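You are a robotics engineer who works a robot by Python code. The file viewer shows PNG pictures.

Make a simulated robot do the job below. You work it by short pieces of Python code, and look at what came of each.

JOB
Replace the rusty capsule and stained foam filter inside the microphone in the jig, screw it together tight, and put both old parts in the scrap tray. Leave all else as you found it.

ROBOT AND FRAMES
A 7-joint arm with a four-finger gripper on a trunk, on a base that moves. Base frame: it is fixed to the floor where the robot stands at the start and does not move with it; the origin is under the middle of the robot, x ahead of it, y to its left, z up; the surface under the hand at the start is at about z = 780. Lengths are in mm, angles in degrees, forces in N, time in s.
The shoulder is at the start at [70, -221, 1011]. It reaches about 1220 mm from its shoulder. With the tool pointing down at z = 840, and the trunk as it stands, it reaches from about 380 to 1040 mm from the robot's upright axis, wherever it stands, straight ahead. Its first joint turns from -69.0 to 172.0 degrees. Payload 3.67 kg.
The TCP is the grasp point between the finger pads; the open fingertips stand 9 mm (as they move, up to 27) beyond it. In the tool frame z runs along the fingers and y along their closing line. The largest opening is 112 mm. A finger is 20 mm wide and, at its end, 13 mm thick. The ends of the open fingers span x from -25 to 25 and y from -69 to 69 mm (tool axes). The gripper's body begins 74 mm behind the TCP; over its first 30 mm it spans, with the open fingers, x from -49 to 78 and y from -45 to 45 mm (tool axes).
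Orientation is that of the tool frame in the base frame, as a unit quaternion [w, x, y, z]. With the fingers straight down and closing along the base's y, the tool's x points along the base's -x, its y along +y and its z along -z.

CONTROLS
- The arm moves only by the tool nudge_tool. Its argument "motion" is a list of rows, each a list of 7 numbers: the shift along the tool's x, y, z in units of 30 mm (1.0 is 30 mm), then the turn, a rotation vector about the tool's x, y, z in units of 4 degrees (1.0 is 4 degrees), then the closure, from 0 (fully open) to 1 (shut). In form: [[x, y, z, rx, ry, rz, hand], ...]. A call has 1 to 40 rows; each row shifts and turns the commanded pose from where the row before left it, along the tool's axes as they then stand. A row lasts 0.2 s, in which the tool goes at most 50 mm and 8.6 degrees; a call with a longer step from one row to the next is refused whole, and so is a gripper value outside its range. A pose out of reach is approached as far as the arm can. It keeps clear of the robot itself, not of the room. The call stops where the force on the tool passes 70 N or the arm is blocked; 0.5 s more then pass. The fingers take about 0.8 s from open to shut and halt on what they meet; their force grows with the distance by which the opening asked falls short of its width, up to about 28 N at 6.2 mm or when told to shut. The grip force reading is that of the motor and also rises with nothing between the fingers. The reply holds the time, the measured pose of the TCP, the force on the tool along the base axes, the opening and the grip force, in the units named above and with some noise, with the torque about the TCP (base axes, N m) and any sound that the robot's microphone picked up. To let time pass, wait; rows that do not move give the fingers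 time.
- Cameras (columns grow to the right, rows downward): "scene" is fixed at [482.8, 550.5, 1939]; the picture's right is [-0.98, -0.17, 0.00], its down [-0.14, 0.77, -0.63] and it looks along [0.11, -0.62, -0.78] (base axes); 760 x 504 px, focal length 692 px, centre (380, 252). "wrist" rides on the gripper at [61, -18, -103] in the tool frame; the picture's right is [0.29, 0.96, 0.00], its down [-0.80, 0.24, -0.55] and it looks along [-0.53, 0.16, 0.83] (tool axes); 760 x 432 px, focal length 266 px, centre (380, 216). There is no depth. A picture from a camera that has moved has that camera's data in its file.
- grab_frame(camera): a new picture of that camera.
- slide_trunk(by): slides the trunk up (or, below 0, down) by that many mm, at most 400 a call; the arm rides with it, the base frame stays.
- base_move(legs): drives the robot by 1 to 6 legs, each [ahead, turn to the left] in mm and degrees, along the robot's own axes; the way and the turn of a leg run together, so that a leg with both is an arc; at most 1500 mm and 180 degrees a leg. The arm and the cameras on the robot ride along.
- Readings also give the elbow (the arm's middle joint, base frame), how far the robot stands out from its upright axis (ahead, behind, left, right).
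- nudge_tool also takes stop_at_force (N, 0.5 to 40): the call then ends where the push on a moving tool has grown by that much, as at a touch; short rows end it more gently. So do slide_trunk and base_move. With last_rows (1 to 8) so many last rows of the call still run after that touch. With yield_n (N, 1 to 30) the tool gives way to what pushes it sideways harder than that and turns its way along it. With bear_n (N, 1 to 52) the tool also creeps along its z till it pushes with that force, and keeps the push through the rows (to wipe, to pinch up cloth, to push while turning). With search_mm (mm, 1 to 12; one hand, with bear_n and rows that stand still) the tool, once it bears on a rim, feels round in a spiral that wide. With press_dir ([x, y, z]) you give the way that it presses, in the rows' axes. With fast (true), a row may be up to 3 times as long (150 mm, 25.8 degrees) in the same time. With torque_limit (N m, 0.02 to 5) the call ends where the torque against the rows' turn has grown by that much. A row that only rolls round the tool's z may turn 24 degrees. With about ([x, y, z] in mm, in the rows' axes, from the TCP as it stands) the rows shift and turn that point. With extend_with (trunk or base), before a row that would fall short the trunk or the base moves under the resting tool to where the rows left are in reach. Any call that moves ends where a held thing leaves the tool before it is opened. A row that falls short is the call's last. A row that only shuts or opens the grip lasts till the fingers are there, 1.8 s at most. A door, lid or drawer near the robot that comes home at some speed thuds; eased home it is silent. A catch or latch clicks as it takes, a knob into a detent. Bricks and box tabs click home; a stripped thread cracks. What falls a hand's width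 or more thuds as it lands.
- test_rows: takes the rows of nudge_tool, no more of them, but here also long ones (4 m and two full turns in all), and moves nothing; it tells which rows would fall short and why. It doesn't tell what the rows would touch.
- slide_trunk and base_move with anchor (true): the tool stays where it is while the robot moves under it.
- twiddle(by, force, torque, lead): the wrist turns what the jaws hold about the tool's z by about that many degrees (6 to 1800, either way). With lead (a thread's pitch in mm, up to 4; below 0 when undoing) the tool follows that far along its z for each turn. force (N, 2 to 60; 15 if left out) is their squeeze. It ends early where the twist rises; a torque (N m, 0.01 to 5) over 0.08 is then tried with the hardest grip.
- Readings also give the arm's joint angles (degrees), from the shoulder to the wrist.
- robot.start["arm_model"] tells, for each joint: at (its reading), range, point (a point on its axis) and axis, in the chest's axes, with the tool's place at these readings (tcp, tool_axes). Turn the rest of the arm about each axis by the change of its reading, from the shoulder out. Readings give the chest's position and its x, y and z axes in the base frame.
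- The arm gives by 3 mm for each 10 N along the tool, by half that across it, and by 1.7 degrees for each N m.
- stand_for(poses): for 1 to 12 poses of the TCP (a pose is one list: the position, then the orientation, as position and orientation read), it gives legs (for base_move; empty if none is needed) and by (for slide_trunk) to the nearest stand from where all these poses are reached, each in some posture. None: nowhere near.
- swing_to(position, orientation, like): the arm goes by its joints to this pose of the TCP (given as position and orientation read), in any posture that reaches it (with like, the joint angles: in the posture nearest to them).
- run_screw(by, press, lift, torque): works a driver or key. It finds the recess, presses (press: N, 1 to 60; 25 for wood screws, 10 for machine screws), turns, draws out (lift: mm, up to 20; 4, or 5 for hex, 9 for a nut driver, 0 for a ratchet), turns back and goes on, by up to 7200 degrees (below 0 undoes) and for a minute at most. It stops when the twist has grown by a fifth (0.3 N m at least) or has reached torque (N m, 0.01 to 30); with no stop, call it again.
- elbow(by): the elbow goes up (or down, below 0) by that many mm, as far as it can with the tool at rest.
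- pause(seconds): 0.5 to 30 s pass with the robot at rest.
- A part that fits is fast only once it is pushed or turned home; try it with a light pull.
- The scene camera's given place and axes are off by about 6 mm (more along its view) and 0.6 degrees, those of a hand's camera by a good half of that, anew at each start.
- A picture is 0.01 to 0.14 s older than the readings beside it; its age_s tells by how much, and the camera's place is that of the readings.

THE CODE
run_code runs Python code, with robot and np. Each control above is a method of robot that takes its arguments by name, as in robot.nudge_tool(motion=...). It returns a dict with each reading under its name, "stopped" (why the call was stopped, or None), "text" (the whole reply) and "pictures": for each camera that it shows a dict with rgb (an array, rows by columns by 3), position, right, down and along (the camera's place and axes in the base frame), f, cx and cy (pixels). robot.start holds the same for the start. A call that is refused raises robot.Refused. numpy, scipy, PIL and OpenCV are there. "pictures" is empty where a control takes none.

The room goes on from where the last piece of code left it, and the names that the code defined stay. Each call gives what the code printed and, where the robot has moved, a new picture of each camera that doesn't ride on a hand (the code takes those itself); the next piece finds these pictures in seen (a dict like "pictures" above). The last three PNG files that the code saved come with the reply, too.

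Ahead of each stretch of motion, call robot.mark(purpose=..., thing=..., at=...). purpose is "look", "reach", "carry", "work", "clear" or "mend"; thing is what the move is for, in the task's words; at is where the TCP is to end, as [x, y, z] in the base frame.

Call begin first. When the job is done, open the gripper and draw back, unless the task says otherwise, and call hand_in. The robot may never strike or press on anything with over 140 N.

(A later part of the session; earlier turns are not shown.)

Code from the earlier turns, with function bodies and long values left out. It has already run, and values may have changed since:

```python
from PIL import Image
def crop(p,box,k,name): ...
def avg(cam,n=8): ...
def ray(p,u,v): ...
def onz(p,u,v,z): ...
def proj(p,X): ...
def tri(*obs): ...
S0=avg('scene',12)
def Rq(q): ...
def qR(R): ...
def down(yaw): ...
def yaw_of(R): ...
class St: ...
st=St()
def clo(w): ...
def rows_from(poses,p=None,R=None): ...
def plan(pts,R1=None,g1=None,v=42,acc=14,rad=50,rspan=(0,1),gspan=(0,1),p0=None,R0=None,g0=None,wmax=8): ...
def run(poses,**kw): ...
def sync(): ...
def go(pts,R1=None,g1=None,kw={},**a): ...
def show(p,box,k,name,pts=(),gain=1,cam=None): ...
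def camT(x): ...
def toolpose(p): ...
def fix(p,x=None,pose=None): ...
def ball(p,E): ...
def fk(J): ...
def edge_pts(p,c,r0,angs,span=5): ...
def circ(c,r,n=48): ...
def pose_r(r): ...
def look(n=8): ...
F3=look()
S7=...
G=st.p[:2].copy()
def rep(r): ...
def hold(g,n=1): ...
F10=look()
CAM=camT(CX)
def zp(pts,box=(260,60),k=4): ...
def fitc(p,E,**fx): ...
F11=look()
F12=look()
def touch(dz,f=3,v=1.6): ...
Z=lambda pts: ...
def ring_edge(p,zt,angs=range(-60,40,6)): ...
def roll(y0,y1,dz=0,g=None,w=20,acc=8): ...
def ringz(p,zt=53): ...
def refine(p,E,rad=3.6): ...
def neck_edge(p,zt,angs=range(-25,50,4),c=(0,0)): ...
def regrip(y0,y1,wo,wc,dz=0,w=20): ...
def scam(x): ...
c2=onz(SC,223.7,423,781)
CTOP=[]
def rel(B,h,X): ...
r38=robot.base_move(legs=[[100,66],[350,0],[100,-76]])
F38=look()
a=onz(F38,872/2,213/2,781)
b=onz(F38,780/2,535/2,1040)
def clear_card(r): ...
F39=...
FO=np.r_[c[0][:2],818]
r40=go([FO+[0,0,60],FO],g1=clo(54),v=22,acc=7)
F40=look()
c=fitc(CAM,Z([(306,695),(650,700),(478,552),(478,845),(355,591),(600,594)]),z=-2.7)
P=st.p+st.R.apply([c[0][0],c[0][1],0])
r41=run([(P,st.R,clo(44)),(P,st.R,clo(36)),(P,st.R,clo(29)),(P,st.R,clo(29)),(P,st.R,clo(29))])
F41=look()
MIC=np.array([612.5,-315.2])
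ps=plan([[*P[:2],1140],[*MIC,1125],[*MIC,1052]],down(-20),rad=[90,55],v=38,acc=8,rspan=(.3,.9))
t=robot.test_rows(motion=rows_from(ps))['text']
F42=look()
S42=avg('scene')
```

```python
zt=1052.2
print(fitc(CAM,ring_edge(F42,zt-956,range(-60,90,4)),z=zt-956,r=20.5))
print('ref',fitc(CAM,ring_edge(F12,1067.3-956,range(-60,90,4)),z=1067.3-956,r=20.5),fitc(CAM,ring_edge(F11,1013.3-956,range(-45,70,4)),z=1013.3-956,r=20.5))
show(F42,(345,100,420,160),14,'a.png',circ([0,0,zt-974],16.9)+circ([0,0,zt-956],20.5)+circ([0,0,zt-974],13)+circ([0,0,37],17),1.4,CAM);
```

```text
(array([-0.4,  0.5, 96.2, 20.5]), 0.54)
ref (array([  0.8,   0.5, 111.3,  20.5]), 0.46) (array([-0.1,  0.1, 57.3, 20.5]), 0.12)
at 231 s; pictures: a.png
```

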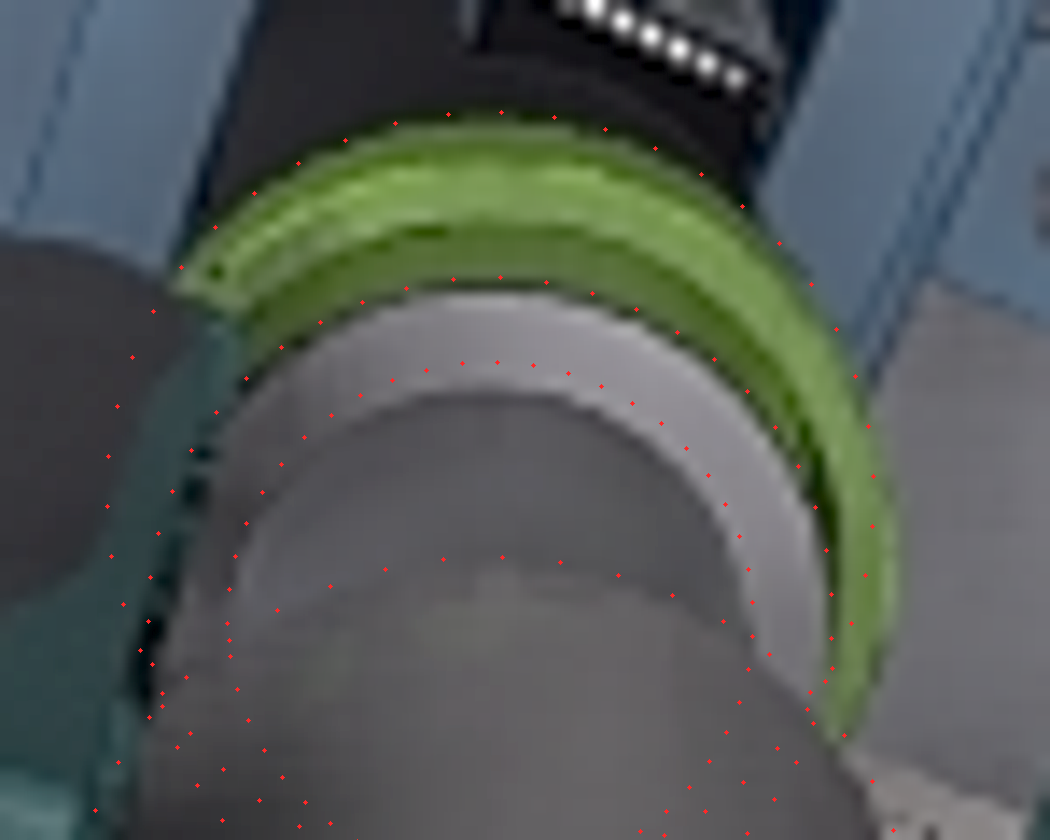

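```python
MIC=(st.p+st.R.apply([-.8,0,0]))[:2];print(MIC)
robot.mark(purpose='work',thing='new foam filter',at=[*MIC,1012])
zs=[1050,1047,1044.5,1042.5,1040.5,1038.5,1036,1033,1029,1025,1021,1018,1016,1014.5,1013,1011.5,1010,1008.5]
R0=st.R;r43=run([(np.r_[MIC,z],st.R,st.g) for z in zs],stop_at_force=7);st.p[:2]=MIC;st.R=R0
F43=look();Image.fromarray(np.hstack([show(s,(310,80,450,250),5,'a.png',gain=1.4) for s in(F11,F43)])).save('a.png');print(ringz(F11,57),ringz(F43,57))
S43=avg('scene');show(S43,(345,150,435,290),8,'b.png',gain=1.4);
```

```text
[ 613.3 -315.5]
t 235.1 p [613.2, -315.5, 1011.4] yaw -20.1 z-ax [-0.13, -0.09] F [0.5, 0.2, 7.7] T [-0.1, 0.03, -0.01] w 32.6 gf 12.9 J [158.8, 18.7, -42.3, 118.5, 2.1, -33.4, -42.7] elbow [475.2, -50.5, 1613.6] stop None {"joints allow a turn about the tool's z of": [270.0, -150.0]}
57.04 58.97
at 235 s; pictures: scene, a.png, b.png
```

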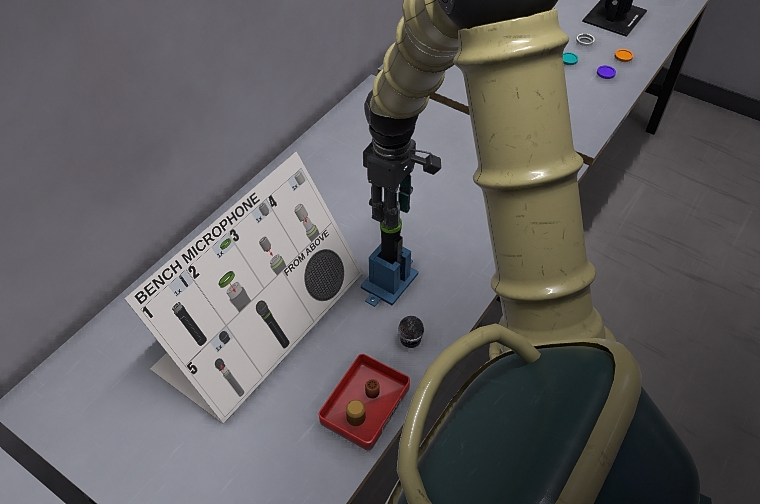

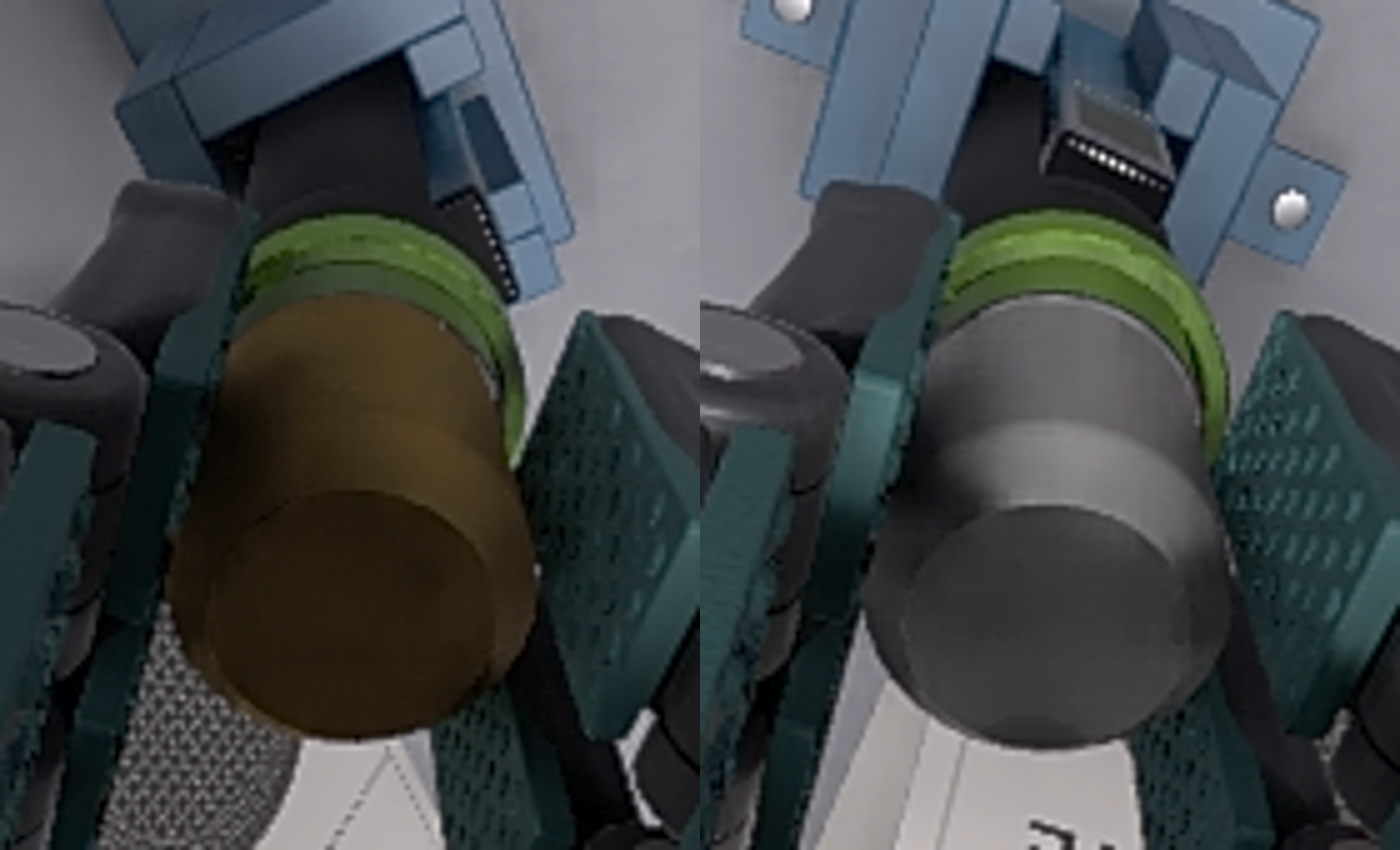

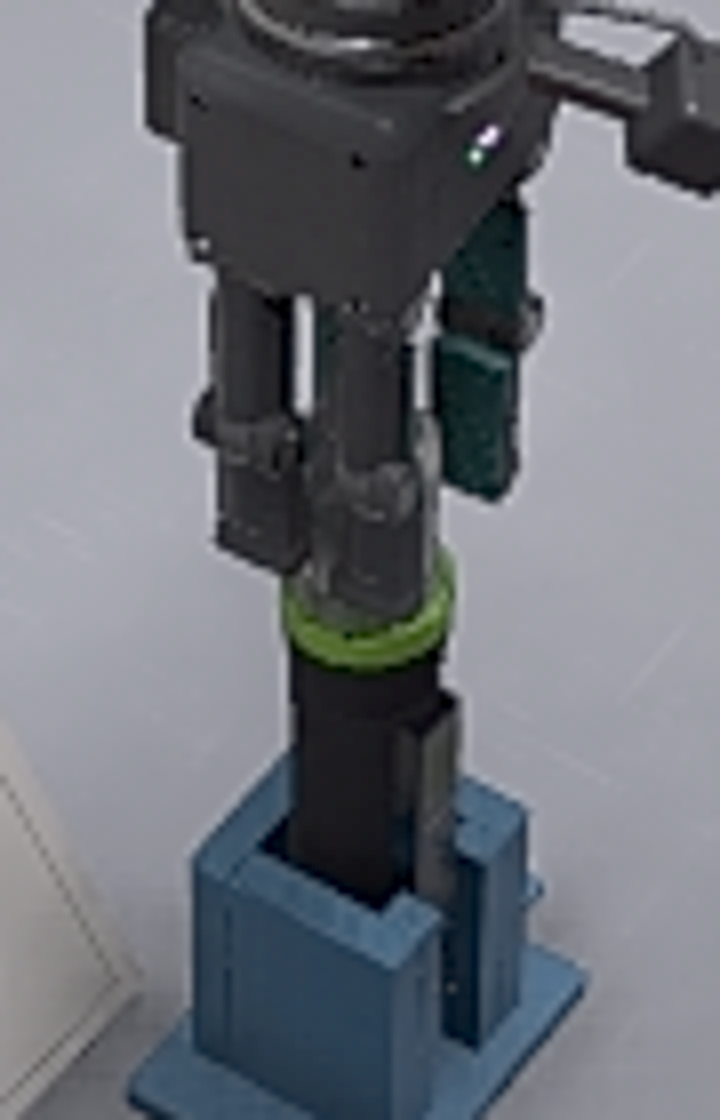

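```python
robot.mark(purpose='clear',thing='new foam filter',at=[*MIC,1070])
P=np.r_[MIC,1010.8]
run([(P,st.R,st.g),(P,st.R,clo(54)),(P,st.R,clo(54))]);F44=look()
GG=G+[-.5,-.5]
ps=plan([[*MIC,1080],[*GG,1075],[*GG,818]],down(10),clo(70),rad=[30,60],v=32,acc=8,rspan=(.12,.7),gspan=(.15,.5))
t=robot.test_rows(motion=rows_from(ps))['text'];print(len(ps),t)
if 'every row' in t:
    robot.mark(purpose='reach',thing='microphone grille',at=[*GG,818])
    r45=run(ps)
F45=look();show(F45,(260,60,500,320),4,'a.png',gain=1.8)
Image.fromarray(np.hstack([show(s,(310,80,450,250),5,'c.png',gain=1.4) for s in(F10,F44)])).save('c.png')
S45=avg('scene');Image.fromarray(np.hstack([show(s,(365,190,420,275),10,'b.png',gain=1.2) for s in(S7,S45)])).save('b.png')
```

```text
t 236.2 p [612.9, -315.0, 1012.8] yaw -20.0 z-ax [-0.02, -0.11] F [-0.1, -0.3, 0.2] T [0.0, -0.02, -0.02] w 53.5 gf 0.2 J [158.9, 18.7, -42.4, 118.6, 2.0, -33.3, -42.7] elbow [478.4, -52.7, 1614.6] stop None {'mean force': [0.12, -0.24, 0.09], "joints allow a turn about the tool's z of": [270.0, -150.0]}
18 every row is in reach
t 240.3 p [551.3, -182.5, 818.6] yaw 10.1 z-ax [0.02, -0.23] F [-0.4, -0.2, 0.2] T [0.01, -0.02, 0.0] w 69.8 gf 0.1 J [145.1, 28.9, -35.0, 135.9, 7.8, 0.1, -77.5] elbow [534.9, -149.6, 1519.8] stop None {"joints allow a turn about the tool's z of": [360.0, -260.0]}
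at 240 s; pictures: scene, a.png, c.png, b.png
```

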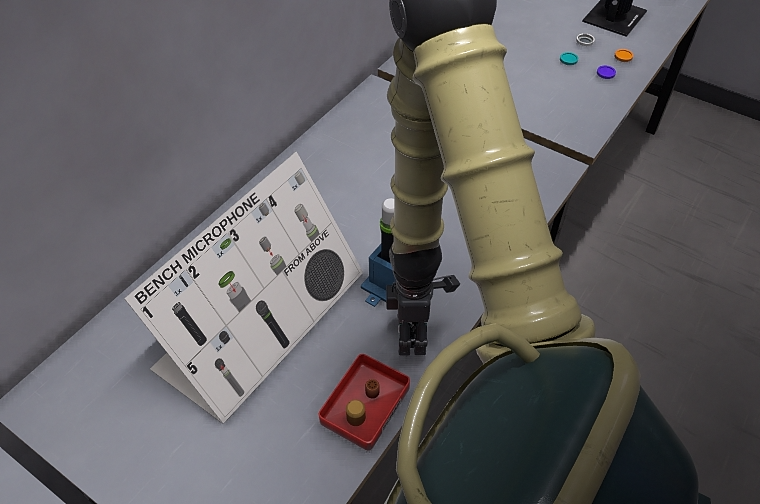

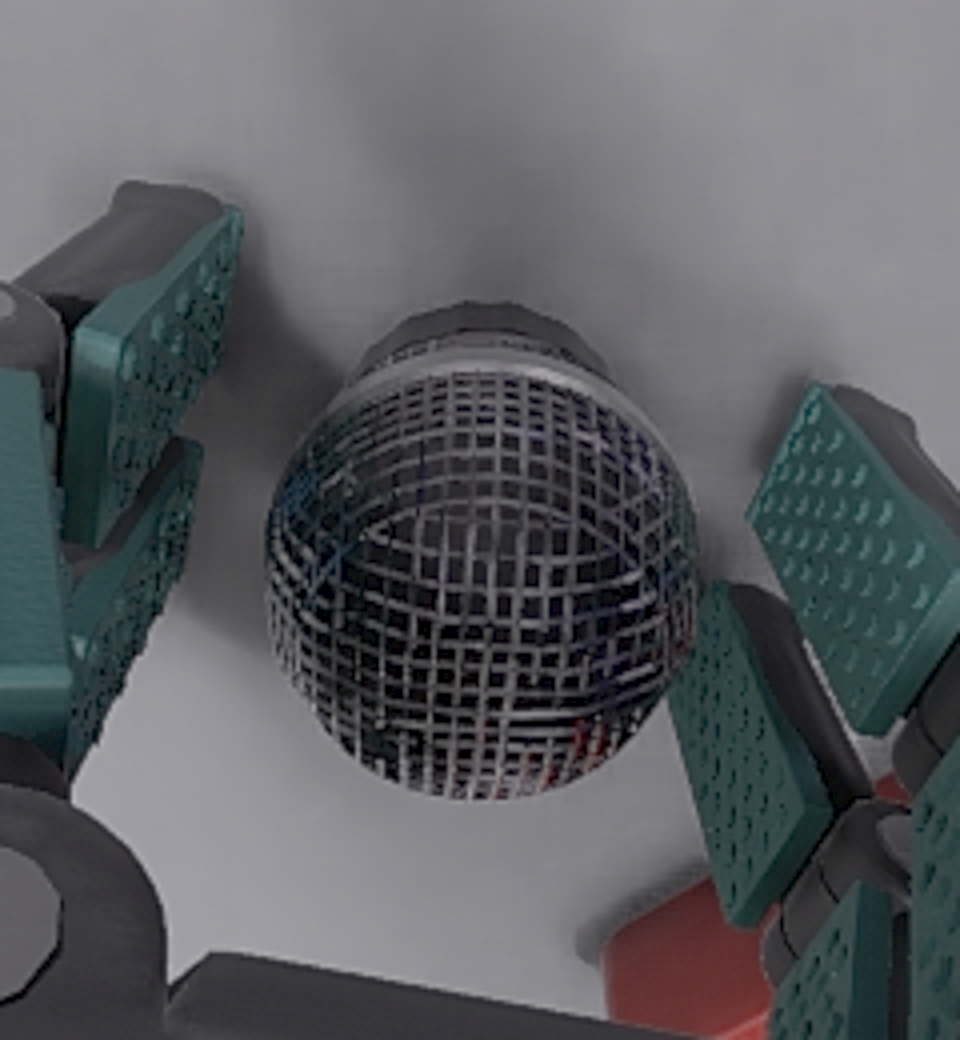

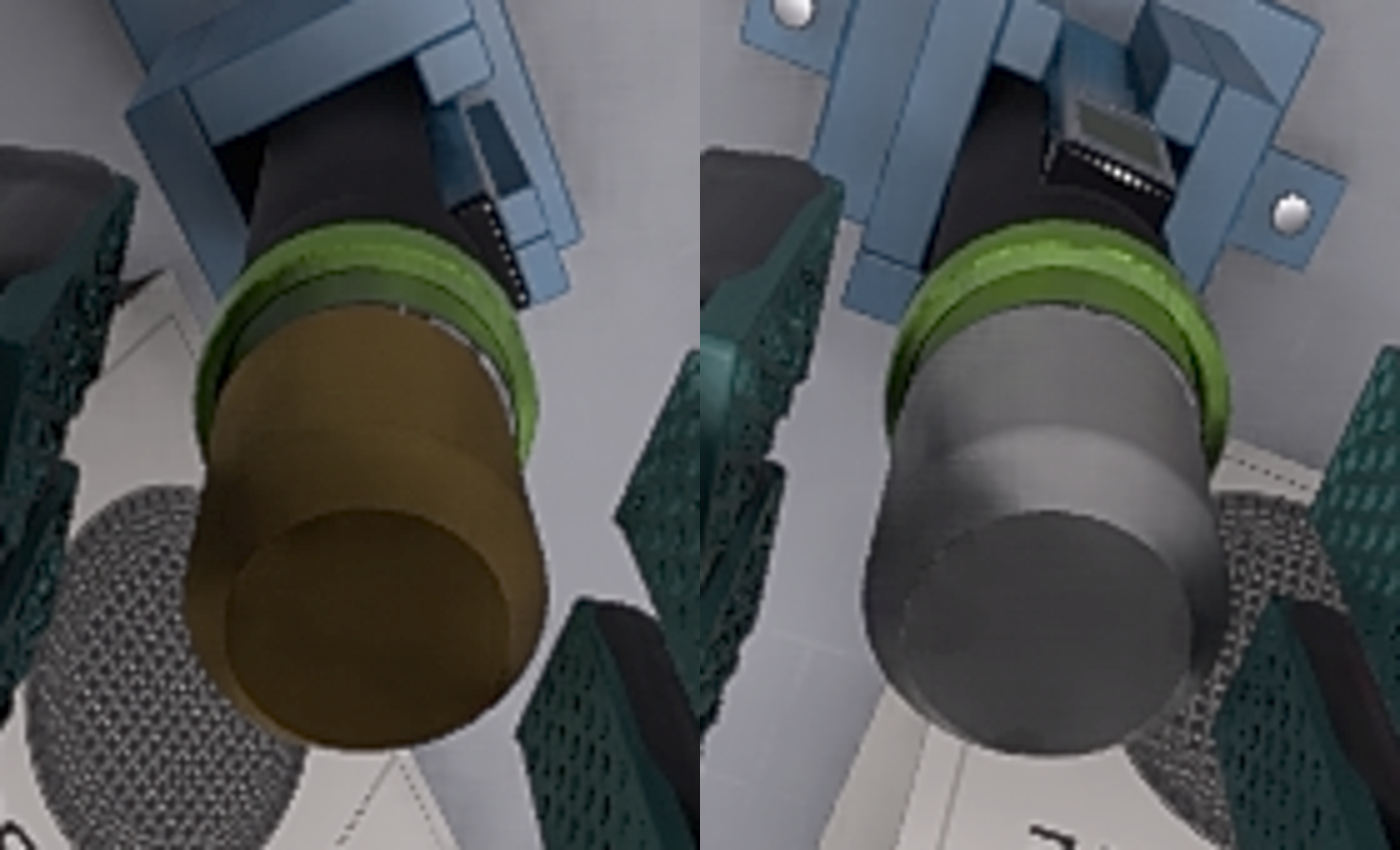

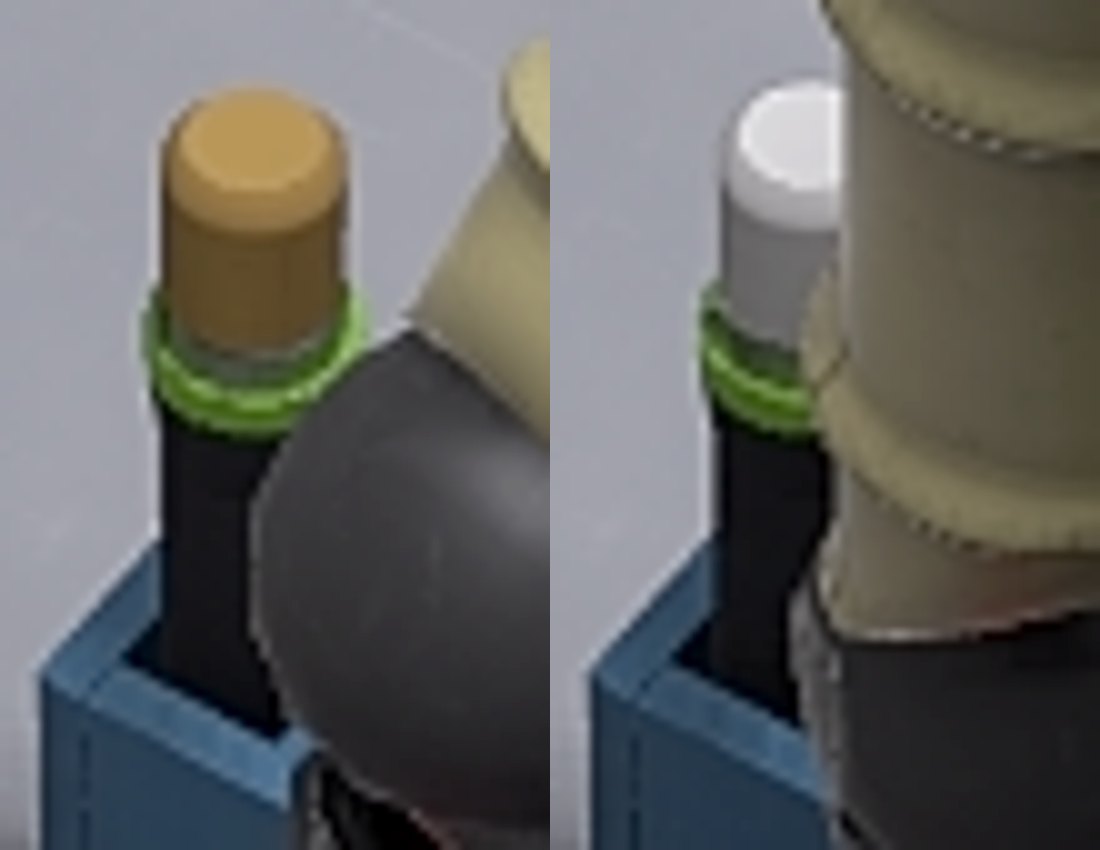

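```python
b=ball(CAM,zp([(264,570),(700,570),(483,801),(330,733),(636,733)]))(24.5);o=CAM['position'];b2=o+(b-o)*(2-o[2])/(b[2]-o[2]);print(b,b2)
P=st.p+st.R.apply([(b[0]+b2[0])/2,(b[1]+b2[1])/2,0])
r46=run([(P,st.R,clo(60)),(P,st.R,clo(51)),(P,st.R,clo(41)),(P,st.R,clo(41)),(P,st.R,clo(41))]);F46=look()
MIC=np.array([613.7,-315.6])
for YS in (100,90,80):
    ps=plan([[*P[:2],1095],[*MIC,1095],[*MIC,1068]],down(YS),rad=[70,22],v=30,acc=7,rspan=(.35,.95))
    t=robot.test_rows(motion=rows_from(ps+[(np.r_[MIC,1006],down(YS),.6)]+[(np.r_[MIC,1006],down(YS-a),.6) for a in(100,200,300)]))['text'];print(YS,len(ps),t)
    if 'every row' in t: break
if 45<r46['width']<48.5 and 'every row' in t:
    robot.mark(purpose='carry',thing='microphone grille',at=[*MIC,1008])
    r47=run(ps)
F47=look();Image.fromarray(np.hstack([show(s,(310,80,450,270),5,'a.png',gain=1.4) for s in(F46,F47)])).save('a.png')
S47=avg('scene');show(S47,(345,150,435,290),8,'b.png',gain=1.4)
zt=1068.5;print(fitc(CAM,ring_edge(F47,zt-956,range(-75,45,4)),z=zt-956,r=20.5))
```

```text
[-2.   0.8  1.9] [-2.1  0.9  2. ]
t 241.8 p [551.4, -181.7, 817.3] yaw 10.1 z-ax [0.01, -0.11] F [0.3, 0.2, 0.1] T [-0.03, 0.02, -0.01] w 47.3 gf 21.5 J [145.0, 28.7, -34.7, 135.7, 7.9, -0.1, -77.3] elbow [532.1, -149.0, 1522.1] stop None {'mean force': [-0.08, 0.2, 0.56], "joints allow a turn about the tool's z of": [360.0, -260.0]}
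100 24 every row is in reach
t 246.9 p [613.4, -317.1, 1068.3] yaw 99.8 z-ax [-0.07, -0.09] F [0.3, 0.0, 0.1] T [0.01, 0.01, -0.01] w 47.3 gf 21.7 J [166.3, 19.3, -41.0, 117.1, -8.0, -40.0, -153.6] elbow [420.0, -42.4, 1634.8] stop None {"joints allow a turn about the tool's z of": [360.0, -20.0]}
(array([ -1.3,  -0.3, 112.5,  20.5]), 0.12)
at 247 s; pictures: scene, a.png, b.png
```

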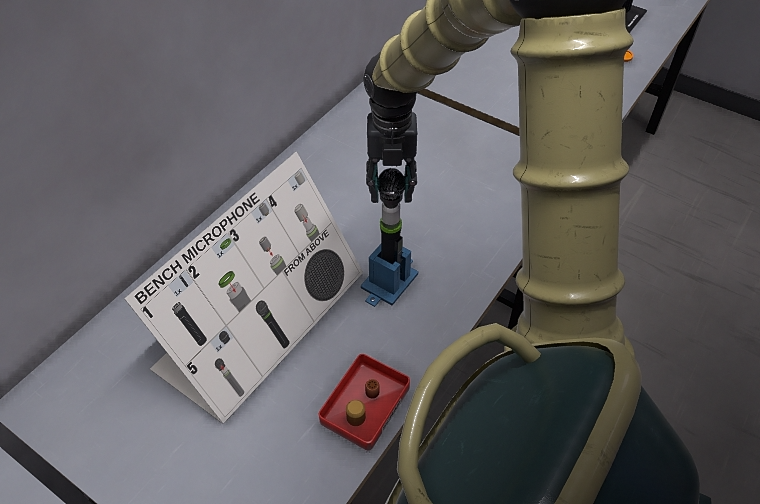

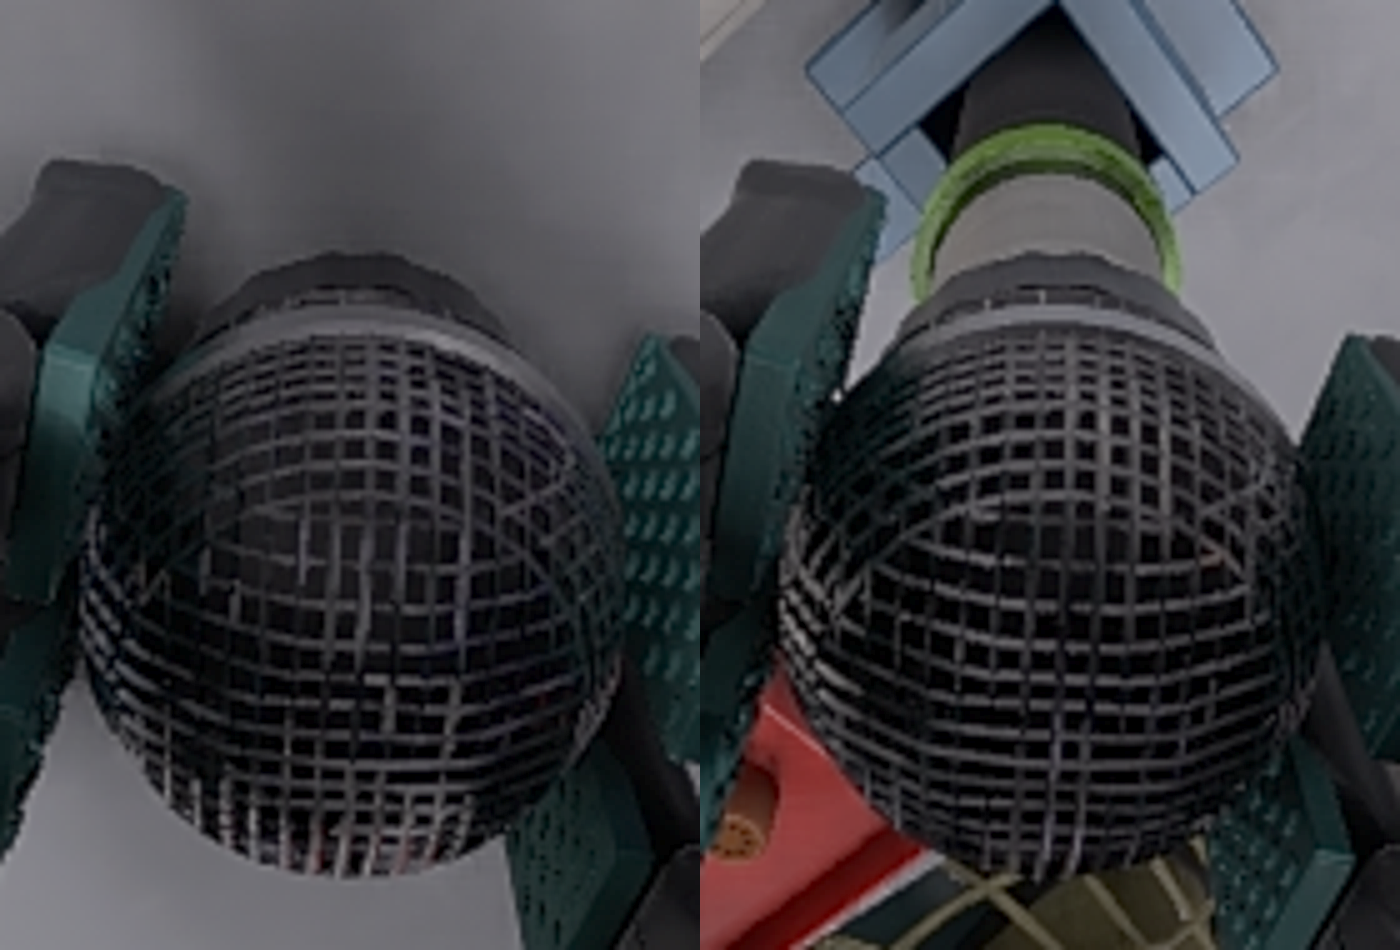

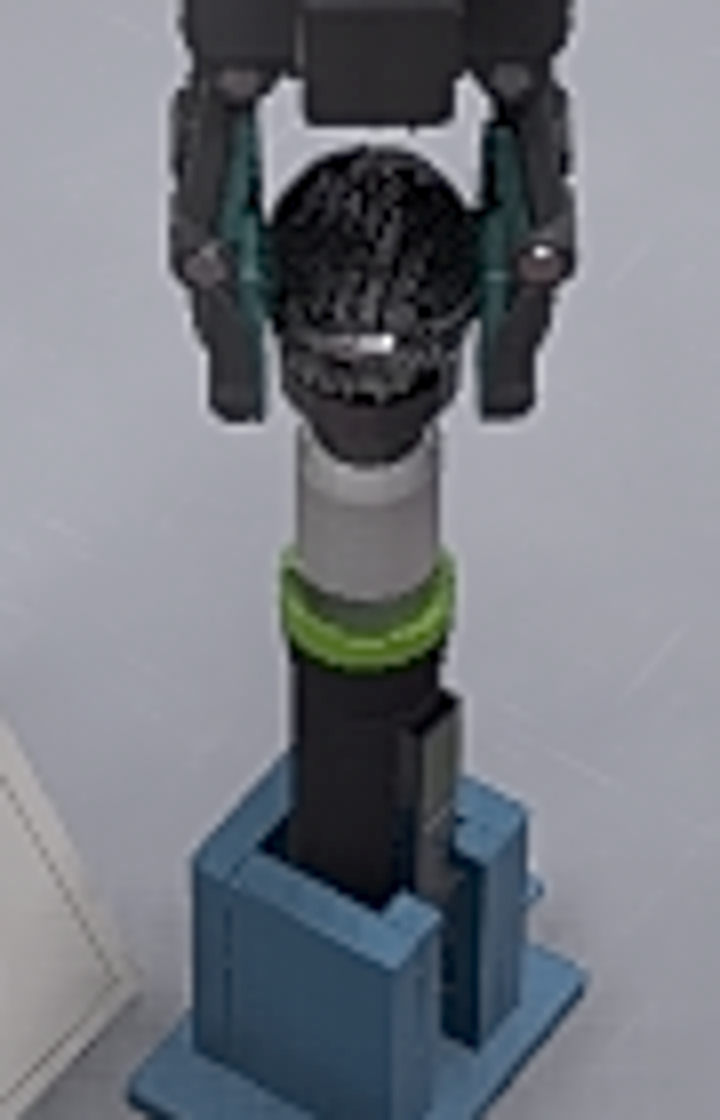

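```python
st.p=np.array([613.5,-316.6,1068.3]);MIC=(st.p+st.R.apply([-1.6,-.3,0]))[:2];print(MIC)
zs=[1066,1062,1058,1055,1052.5,1050,1047.5,1045,1042,1038,1033,1028,1023,1019,1016,1014,1012.5,1011,1009.5,1008,1006.5,1005,1003.5]
R0=st.R;r48=run([(np.r_[MIC,z],st.R,st.g) for z in zs],stop_at_force=4);st.p[:2]=MIC;st.R=R0
F48=look();Image.fromarray(np.hstack([show(s,(310,80,450,270),5,'a.png',gain=1.4) for s in(F3,F48)])).save('a.png')
zt=st.p[2];print(fitc(CAM,ring_edge(F48,zt-956,range(-60,30,4)),z=zt-956,r=20.5))
S48=avg('scene');Image.fromarray(np.hstack([show(s,(360,180,425,275),10,'b.png',gain=1.4) for s in(S0,S48)])).save('b.png')
```

```text
[ 613.5 -315. ]
t 251.3 p [613.7, -314.9, 1012.4] yaw 99.8 z-ax [-0.07, -0.09] F [-0.3, -0.3, 1.6] T [0.0, 0.0, -0.01] w 47.3 gf 21.5 J [162.2, 22.2, -40.2, 118.6, -8.4, -33.8, -153.3] elbow [442.3, -70.0, 1612.2] stop stopped in row 20: the force on the tool changed by as much as was asked; the commanded pose now lies on the row's line, as far along as the tool got {"joints allow a turn about the tool's z of": [360.0, -30.0]}
(array([-0.1,  0.1, 56.4, 20.5]), 0.05)
at 251 s; pictures: scene, a.png, b.png
```

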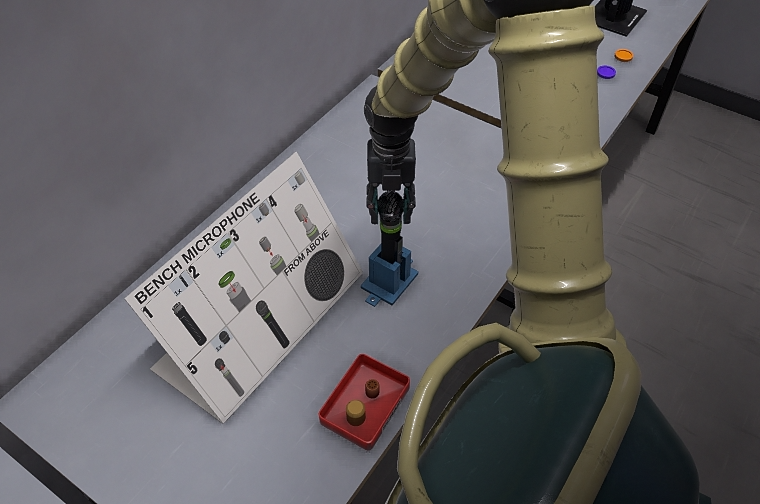

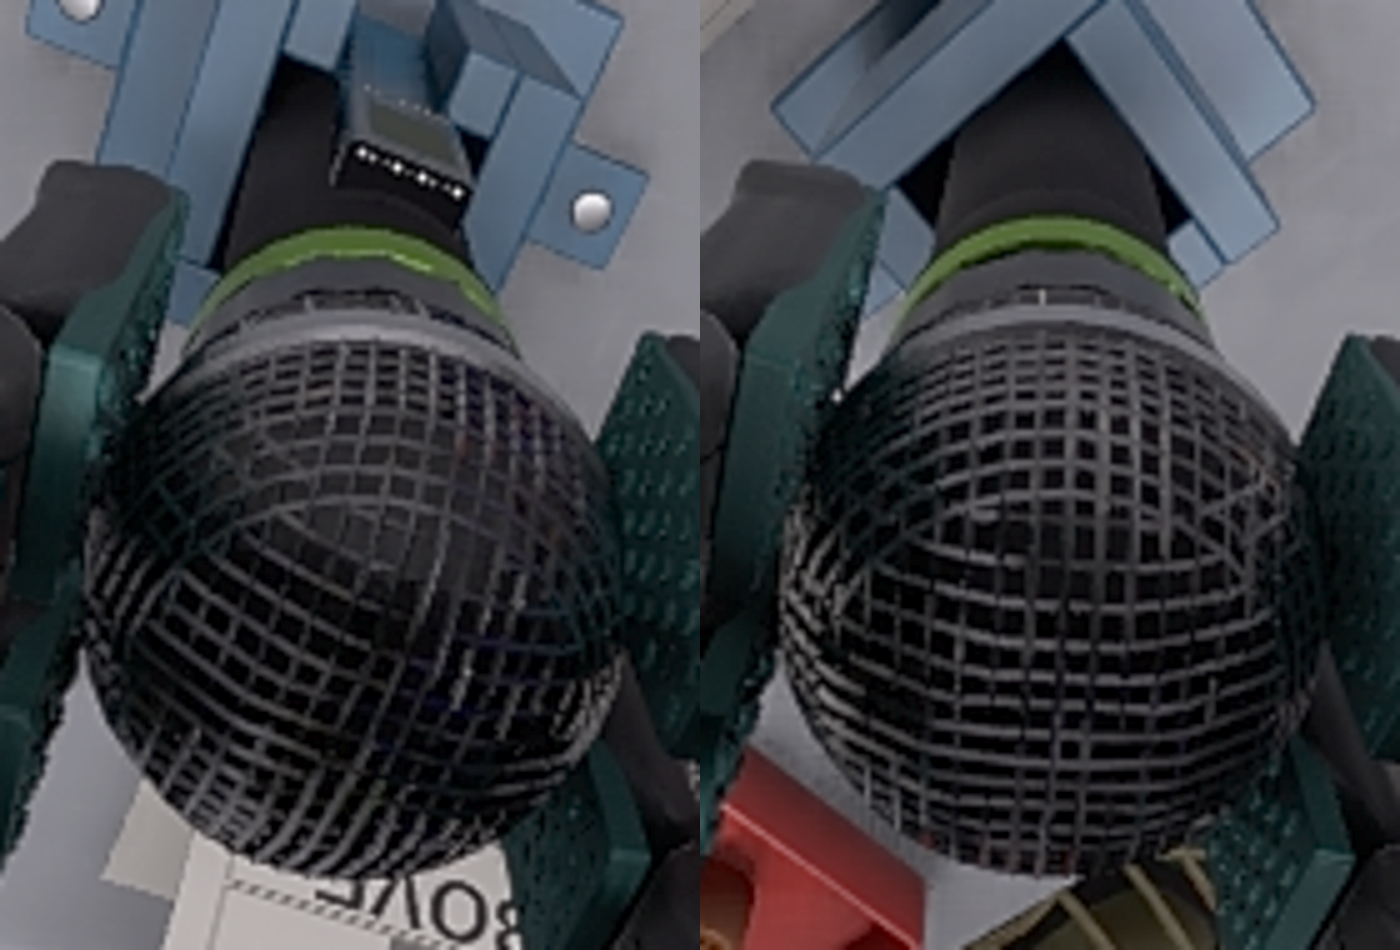

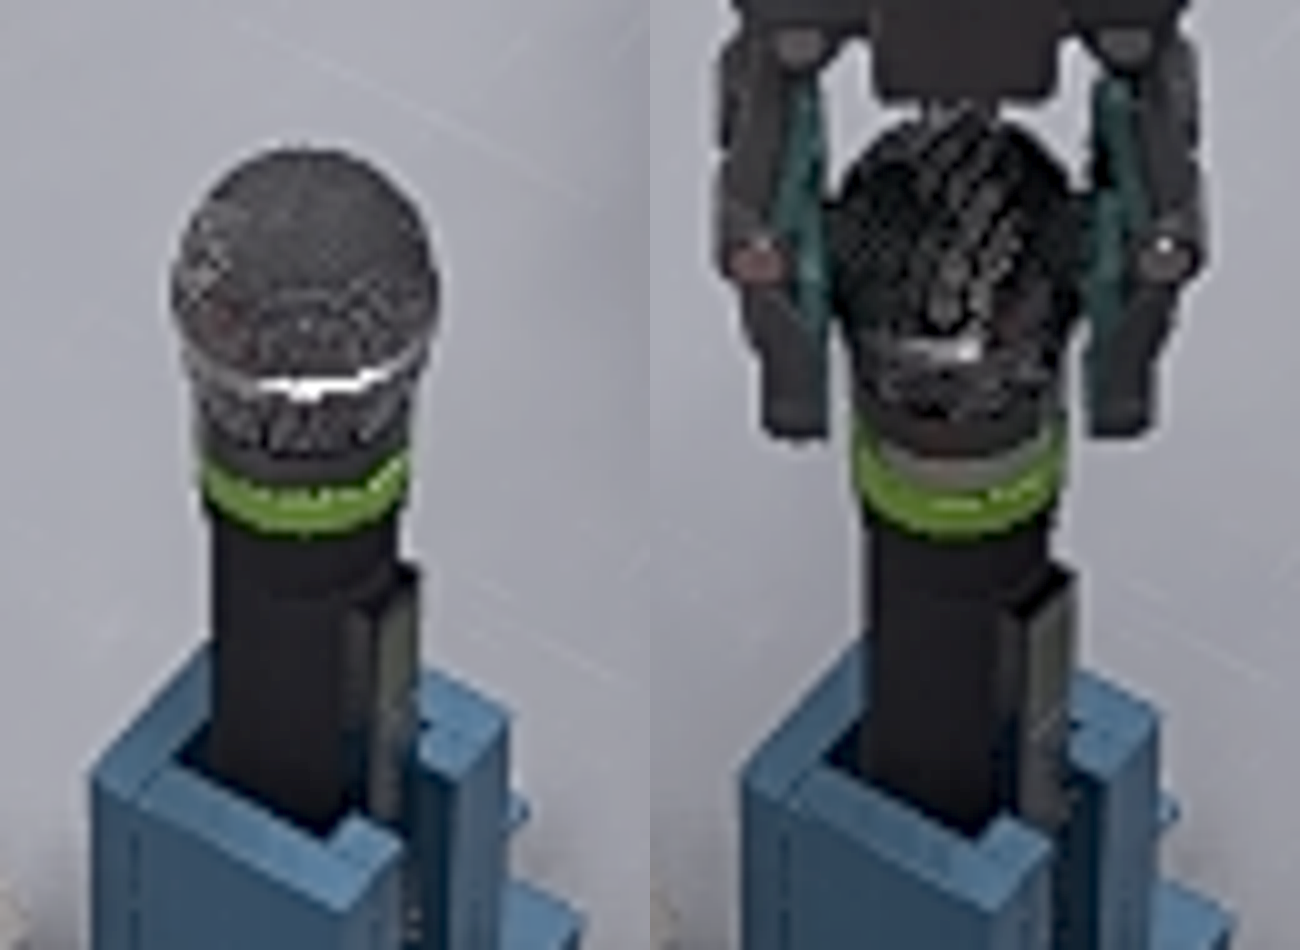

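```python
robot.mark(purpose='work',thing='microphone grille',at=[*MIC,1004])
r49=run(roll(100,-190,w=12,acc=4),torque_limit=0.2,bear_n=4)
F49=look();Image.fromarray(np.hstack([show(s,(310,80,450,270),5,'a.png',gain=1.4) for s in(F48,F49)])).save('a.png')
zt=st.p[2];print(fitc(CAM,ring_edge(F49,zt-956,range(-60,30,4)),z=zt-956,r=20.5))
S49=avg('scene');Image.fromarray(np.hstack([show(s,(360,180,425,275),10,'b.png',gain=1.4) for s in(S48,S49)])).save('b.png')
```

```text
t 257.3 p [614.6, -313.9, 1006.5] yaw 169.7 z-ax [-0.02, -0.23] F [-0.5, 0.2, 3.0] T [0.1, -0.09, 0.01] w 47.3 gf 21.6 J [122.1, -6.5, -69.5, 118.6, 66.8, -62.2, 74.5] elbow [775.5, 89.4, 1435.5] stop None {"joints allow a turn about the tool's z of": [100.0, -330.0]}
(array([ 0.8, -0.2, 50.5, 20.5]), 0.06)
at 257 s; pictures: scene, a.png, b.png
```

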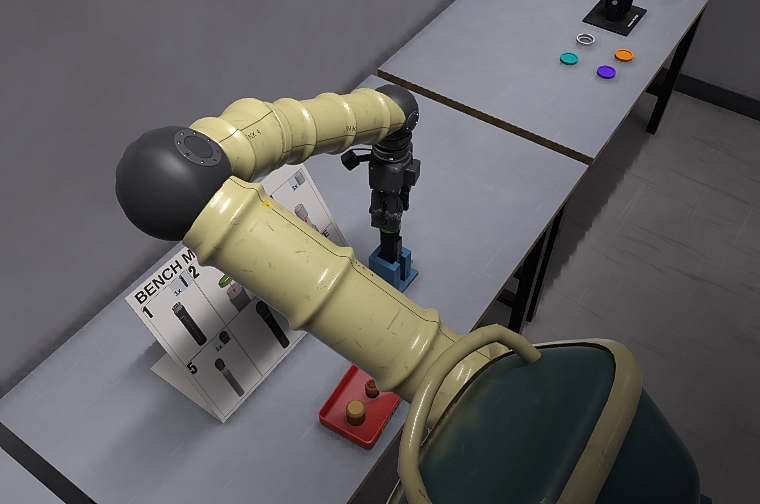

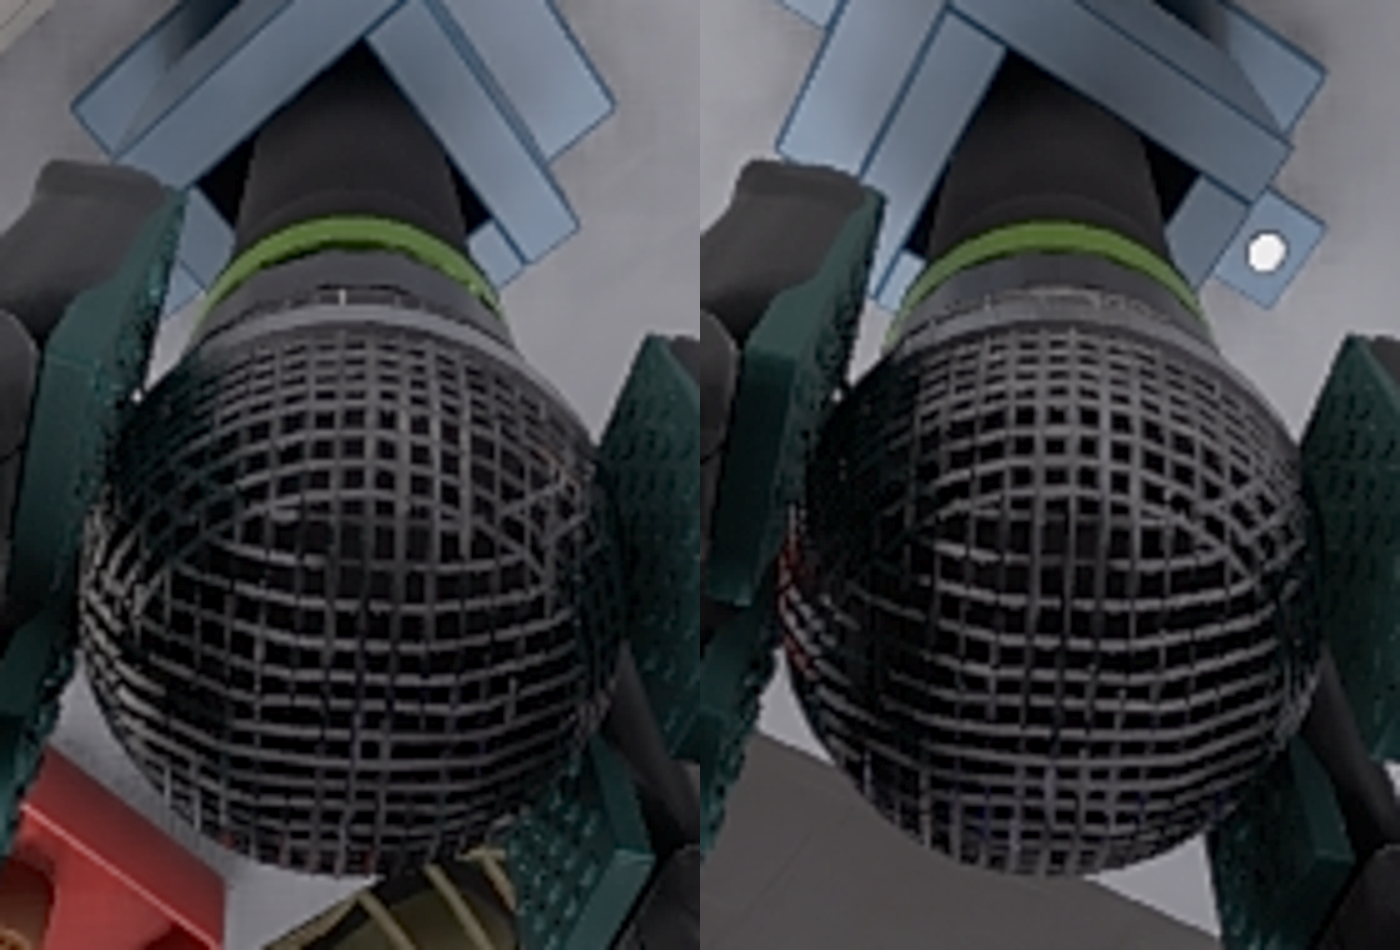

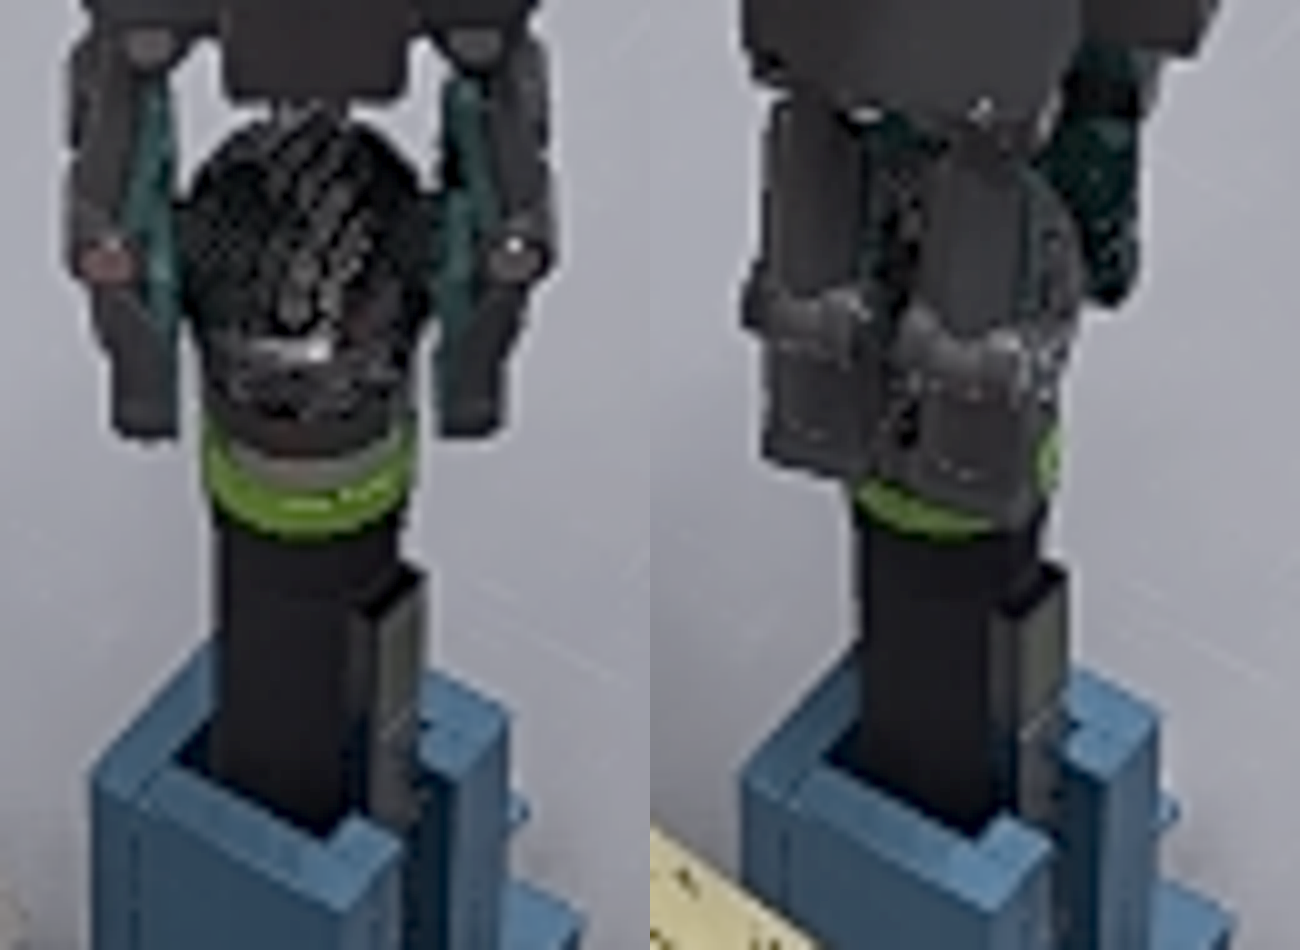

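```python
MIC=np.array([613.7,-314.8]);st.p=np.r_[MIC,1005.7];st.R=down(-190)
regrip(-190,100,60,41,dz=.8)
F50=look();S50=avg('scene')
r51=run(roll(100,-190,w=12,acc=4),torque_limit=0.2,bear_n=4)
F51=look();Image.fromarray(np.hstack([show(s,(310,80,450,270),5,'a.png',gain=1.4) for s in(F50,F51)])).save('a.png')
Image.fromarray(np.hstack([show(s,(360,180,425,275),10,'b.png',gain=1.4) for s in(S0,S50)])).save('b.png')
```

```text
t 262.8 p [614.2, -314.2, 1005.9] yaw 99.7 z-ax [-0.06, -0.25] F [0.2, -0.9, 1.3] T [-0.05, 0.02, 0.0] w 46.5 gf 19.1 J [167.1, 28.8, -37.1, 118.8, -25.0, -35.3, -138.3] elbow [386.8, -108.6, 1601.4] stop None {'mean force': [-0.2, 0.16, 1.18], "joints allow a turn about the tool's z of": [360.0, -40.0]}
t 268.7 p [615.3, -315.8, 1004.6] yaw 170.0 z-ax [0.1, -0.12] F [-0.6, -0.5, 3.5] T [-0.14, 0.02, 0.06] w 46.5 gf 17.7 J [125.8, -4.8, -66.3, 118.6, 63.7, -58.2, 76.0] elbow [754.9, 79.1, 1464.4] stop None {"joints allow a turn about the tool's z of": [100.0, -330.0]}
at 269 s; pictures: scene, a.png, b.png
```

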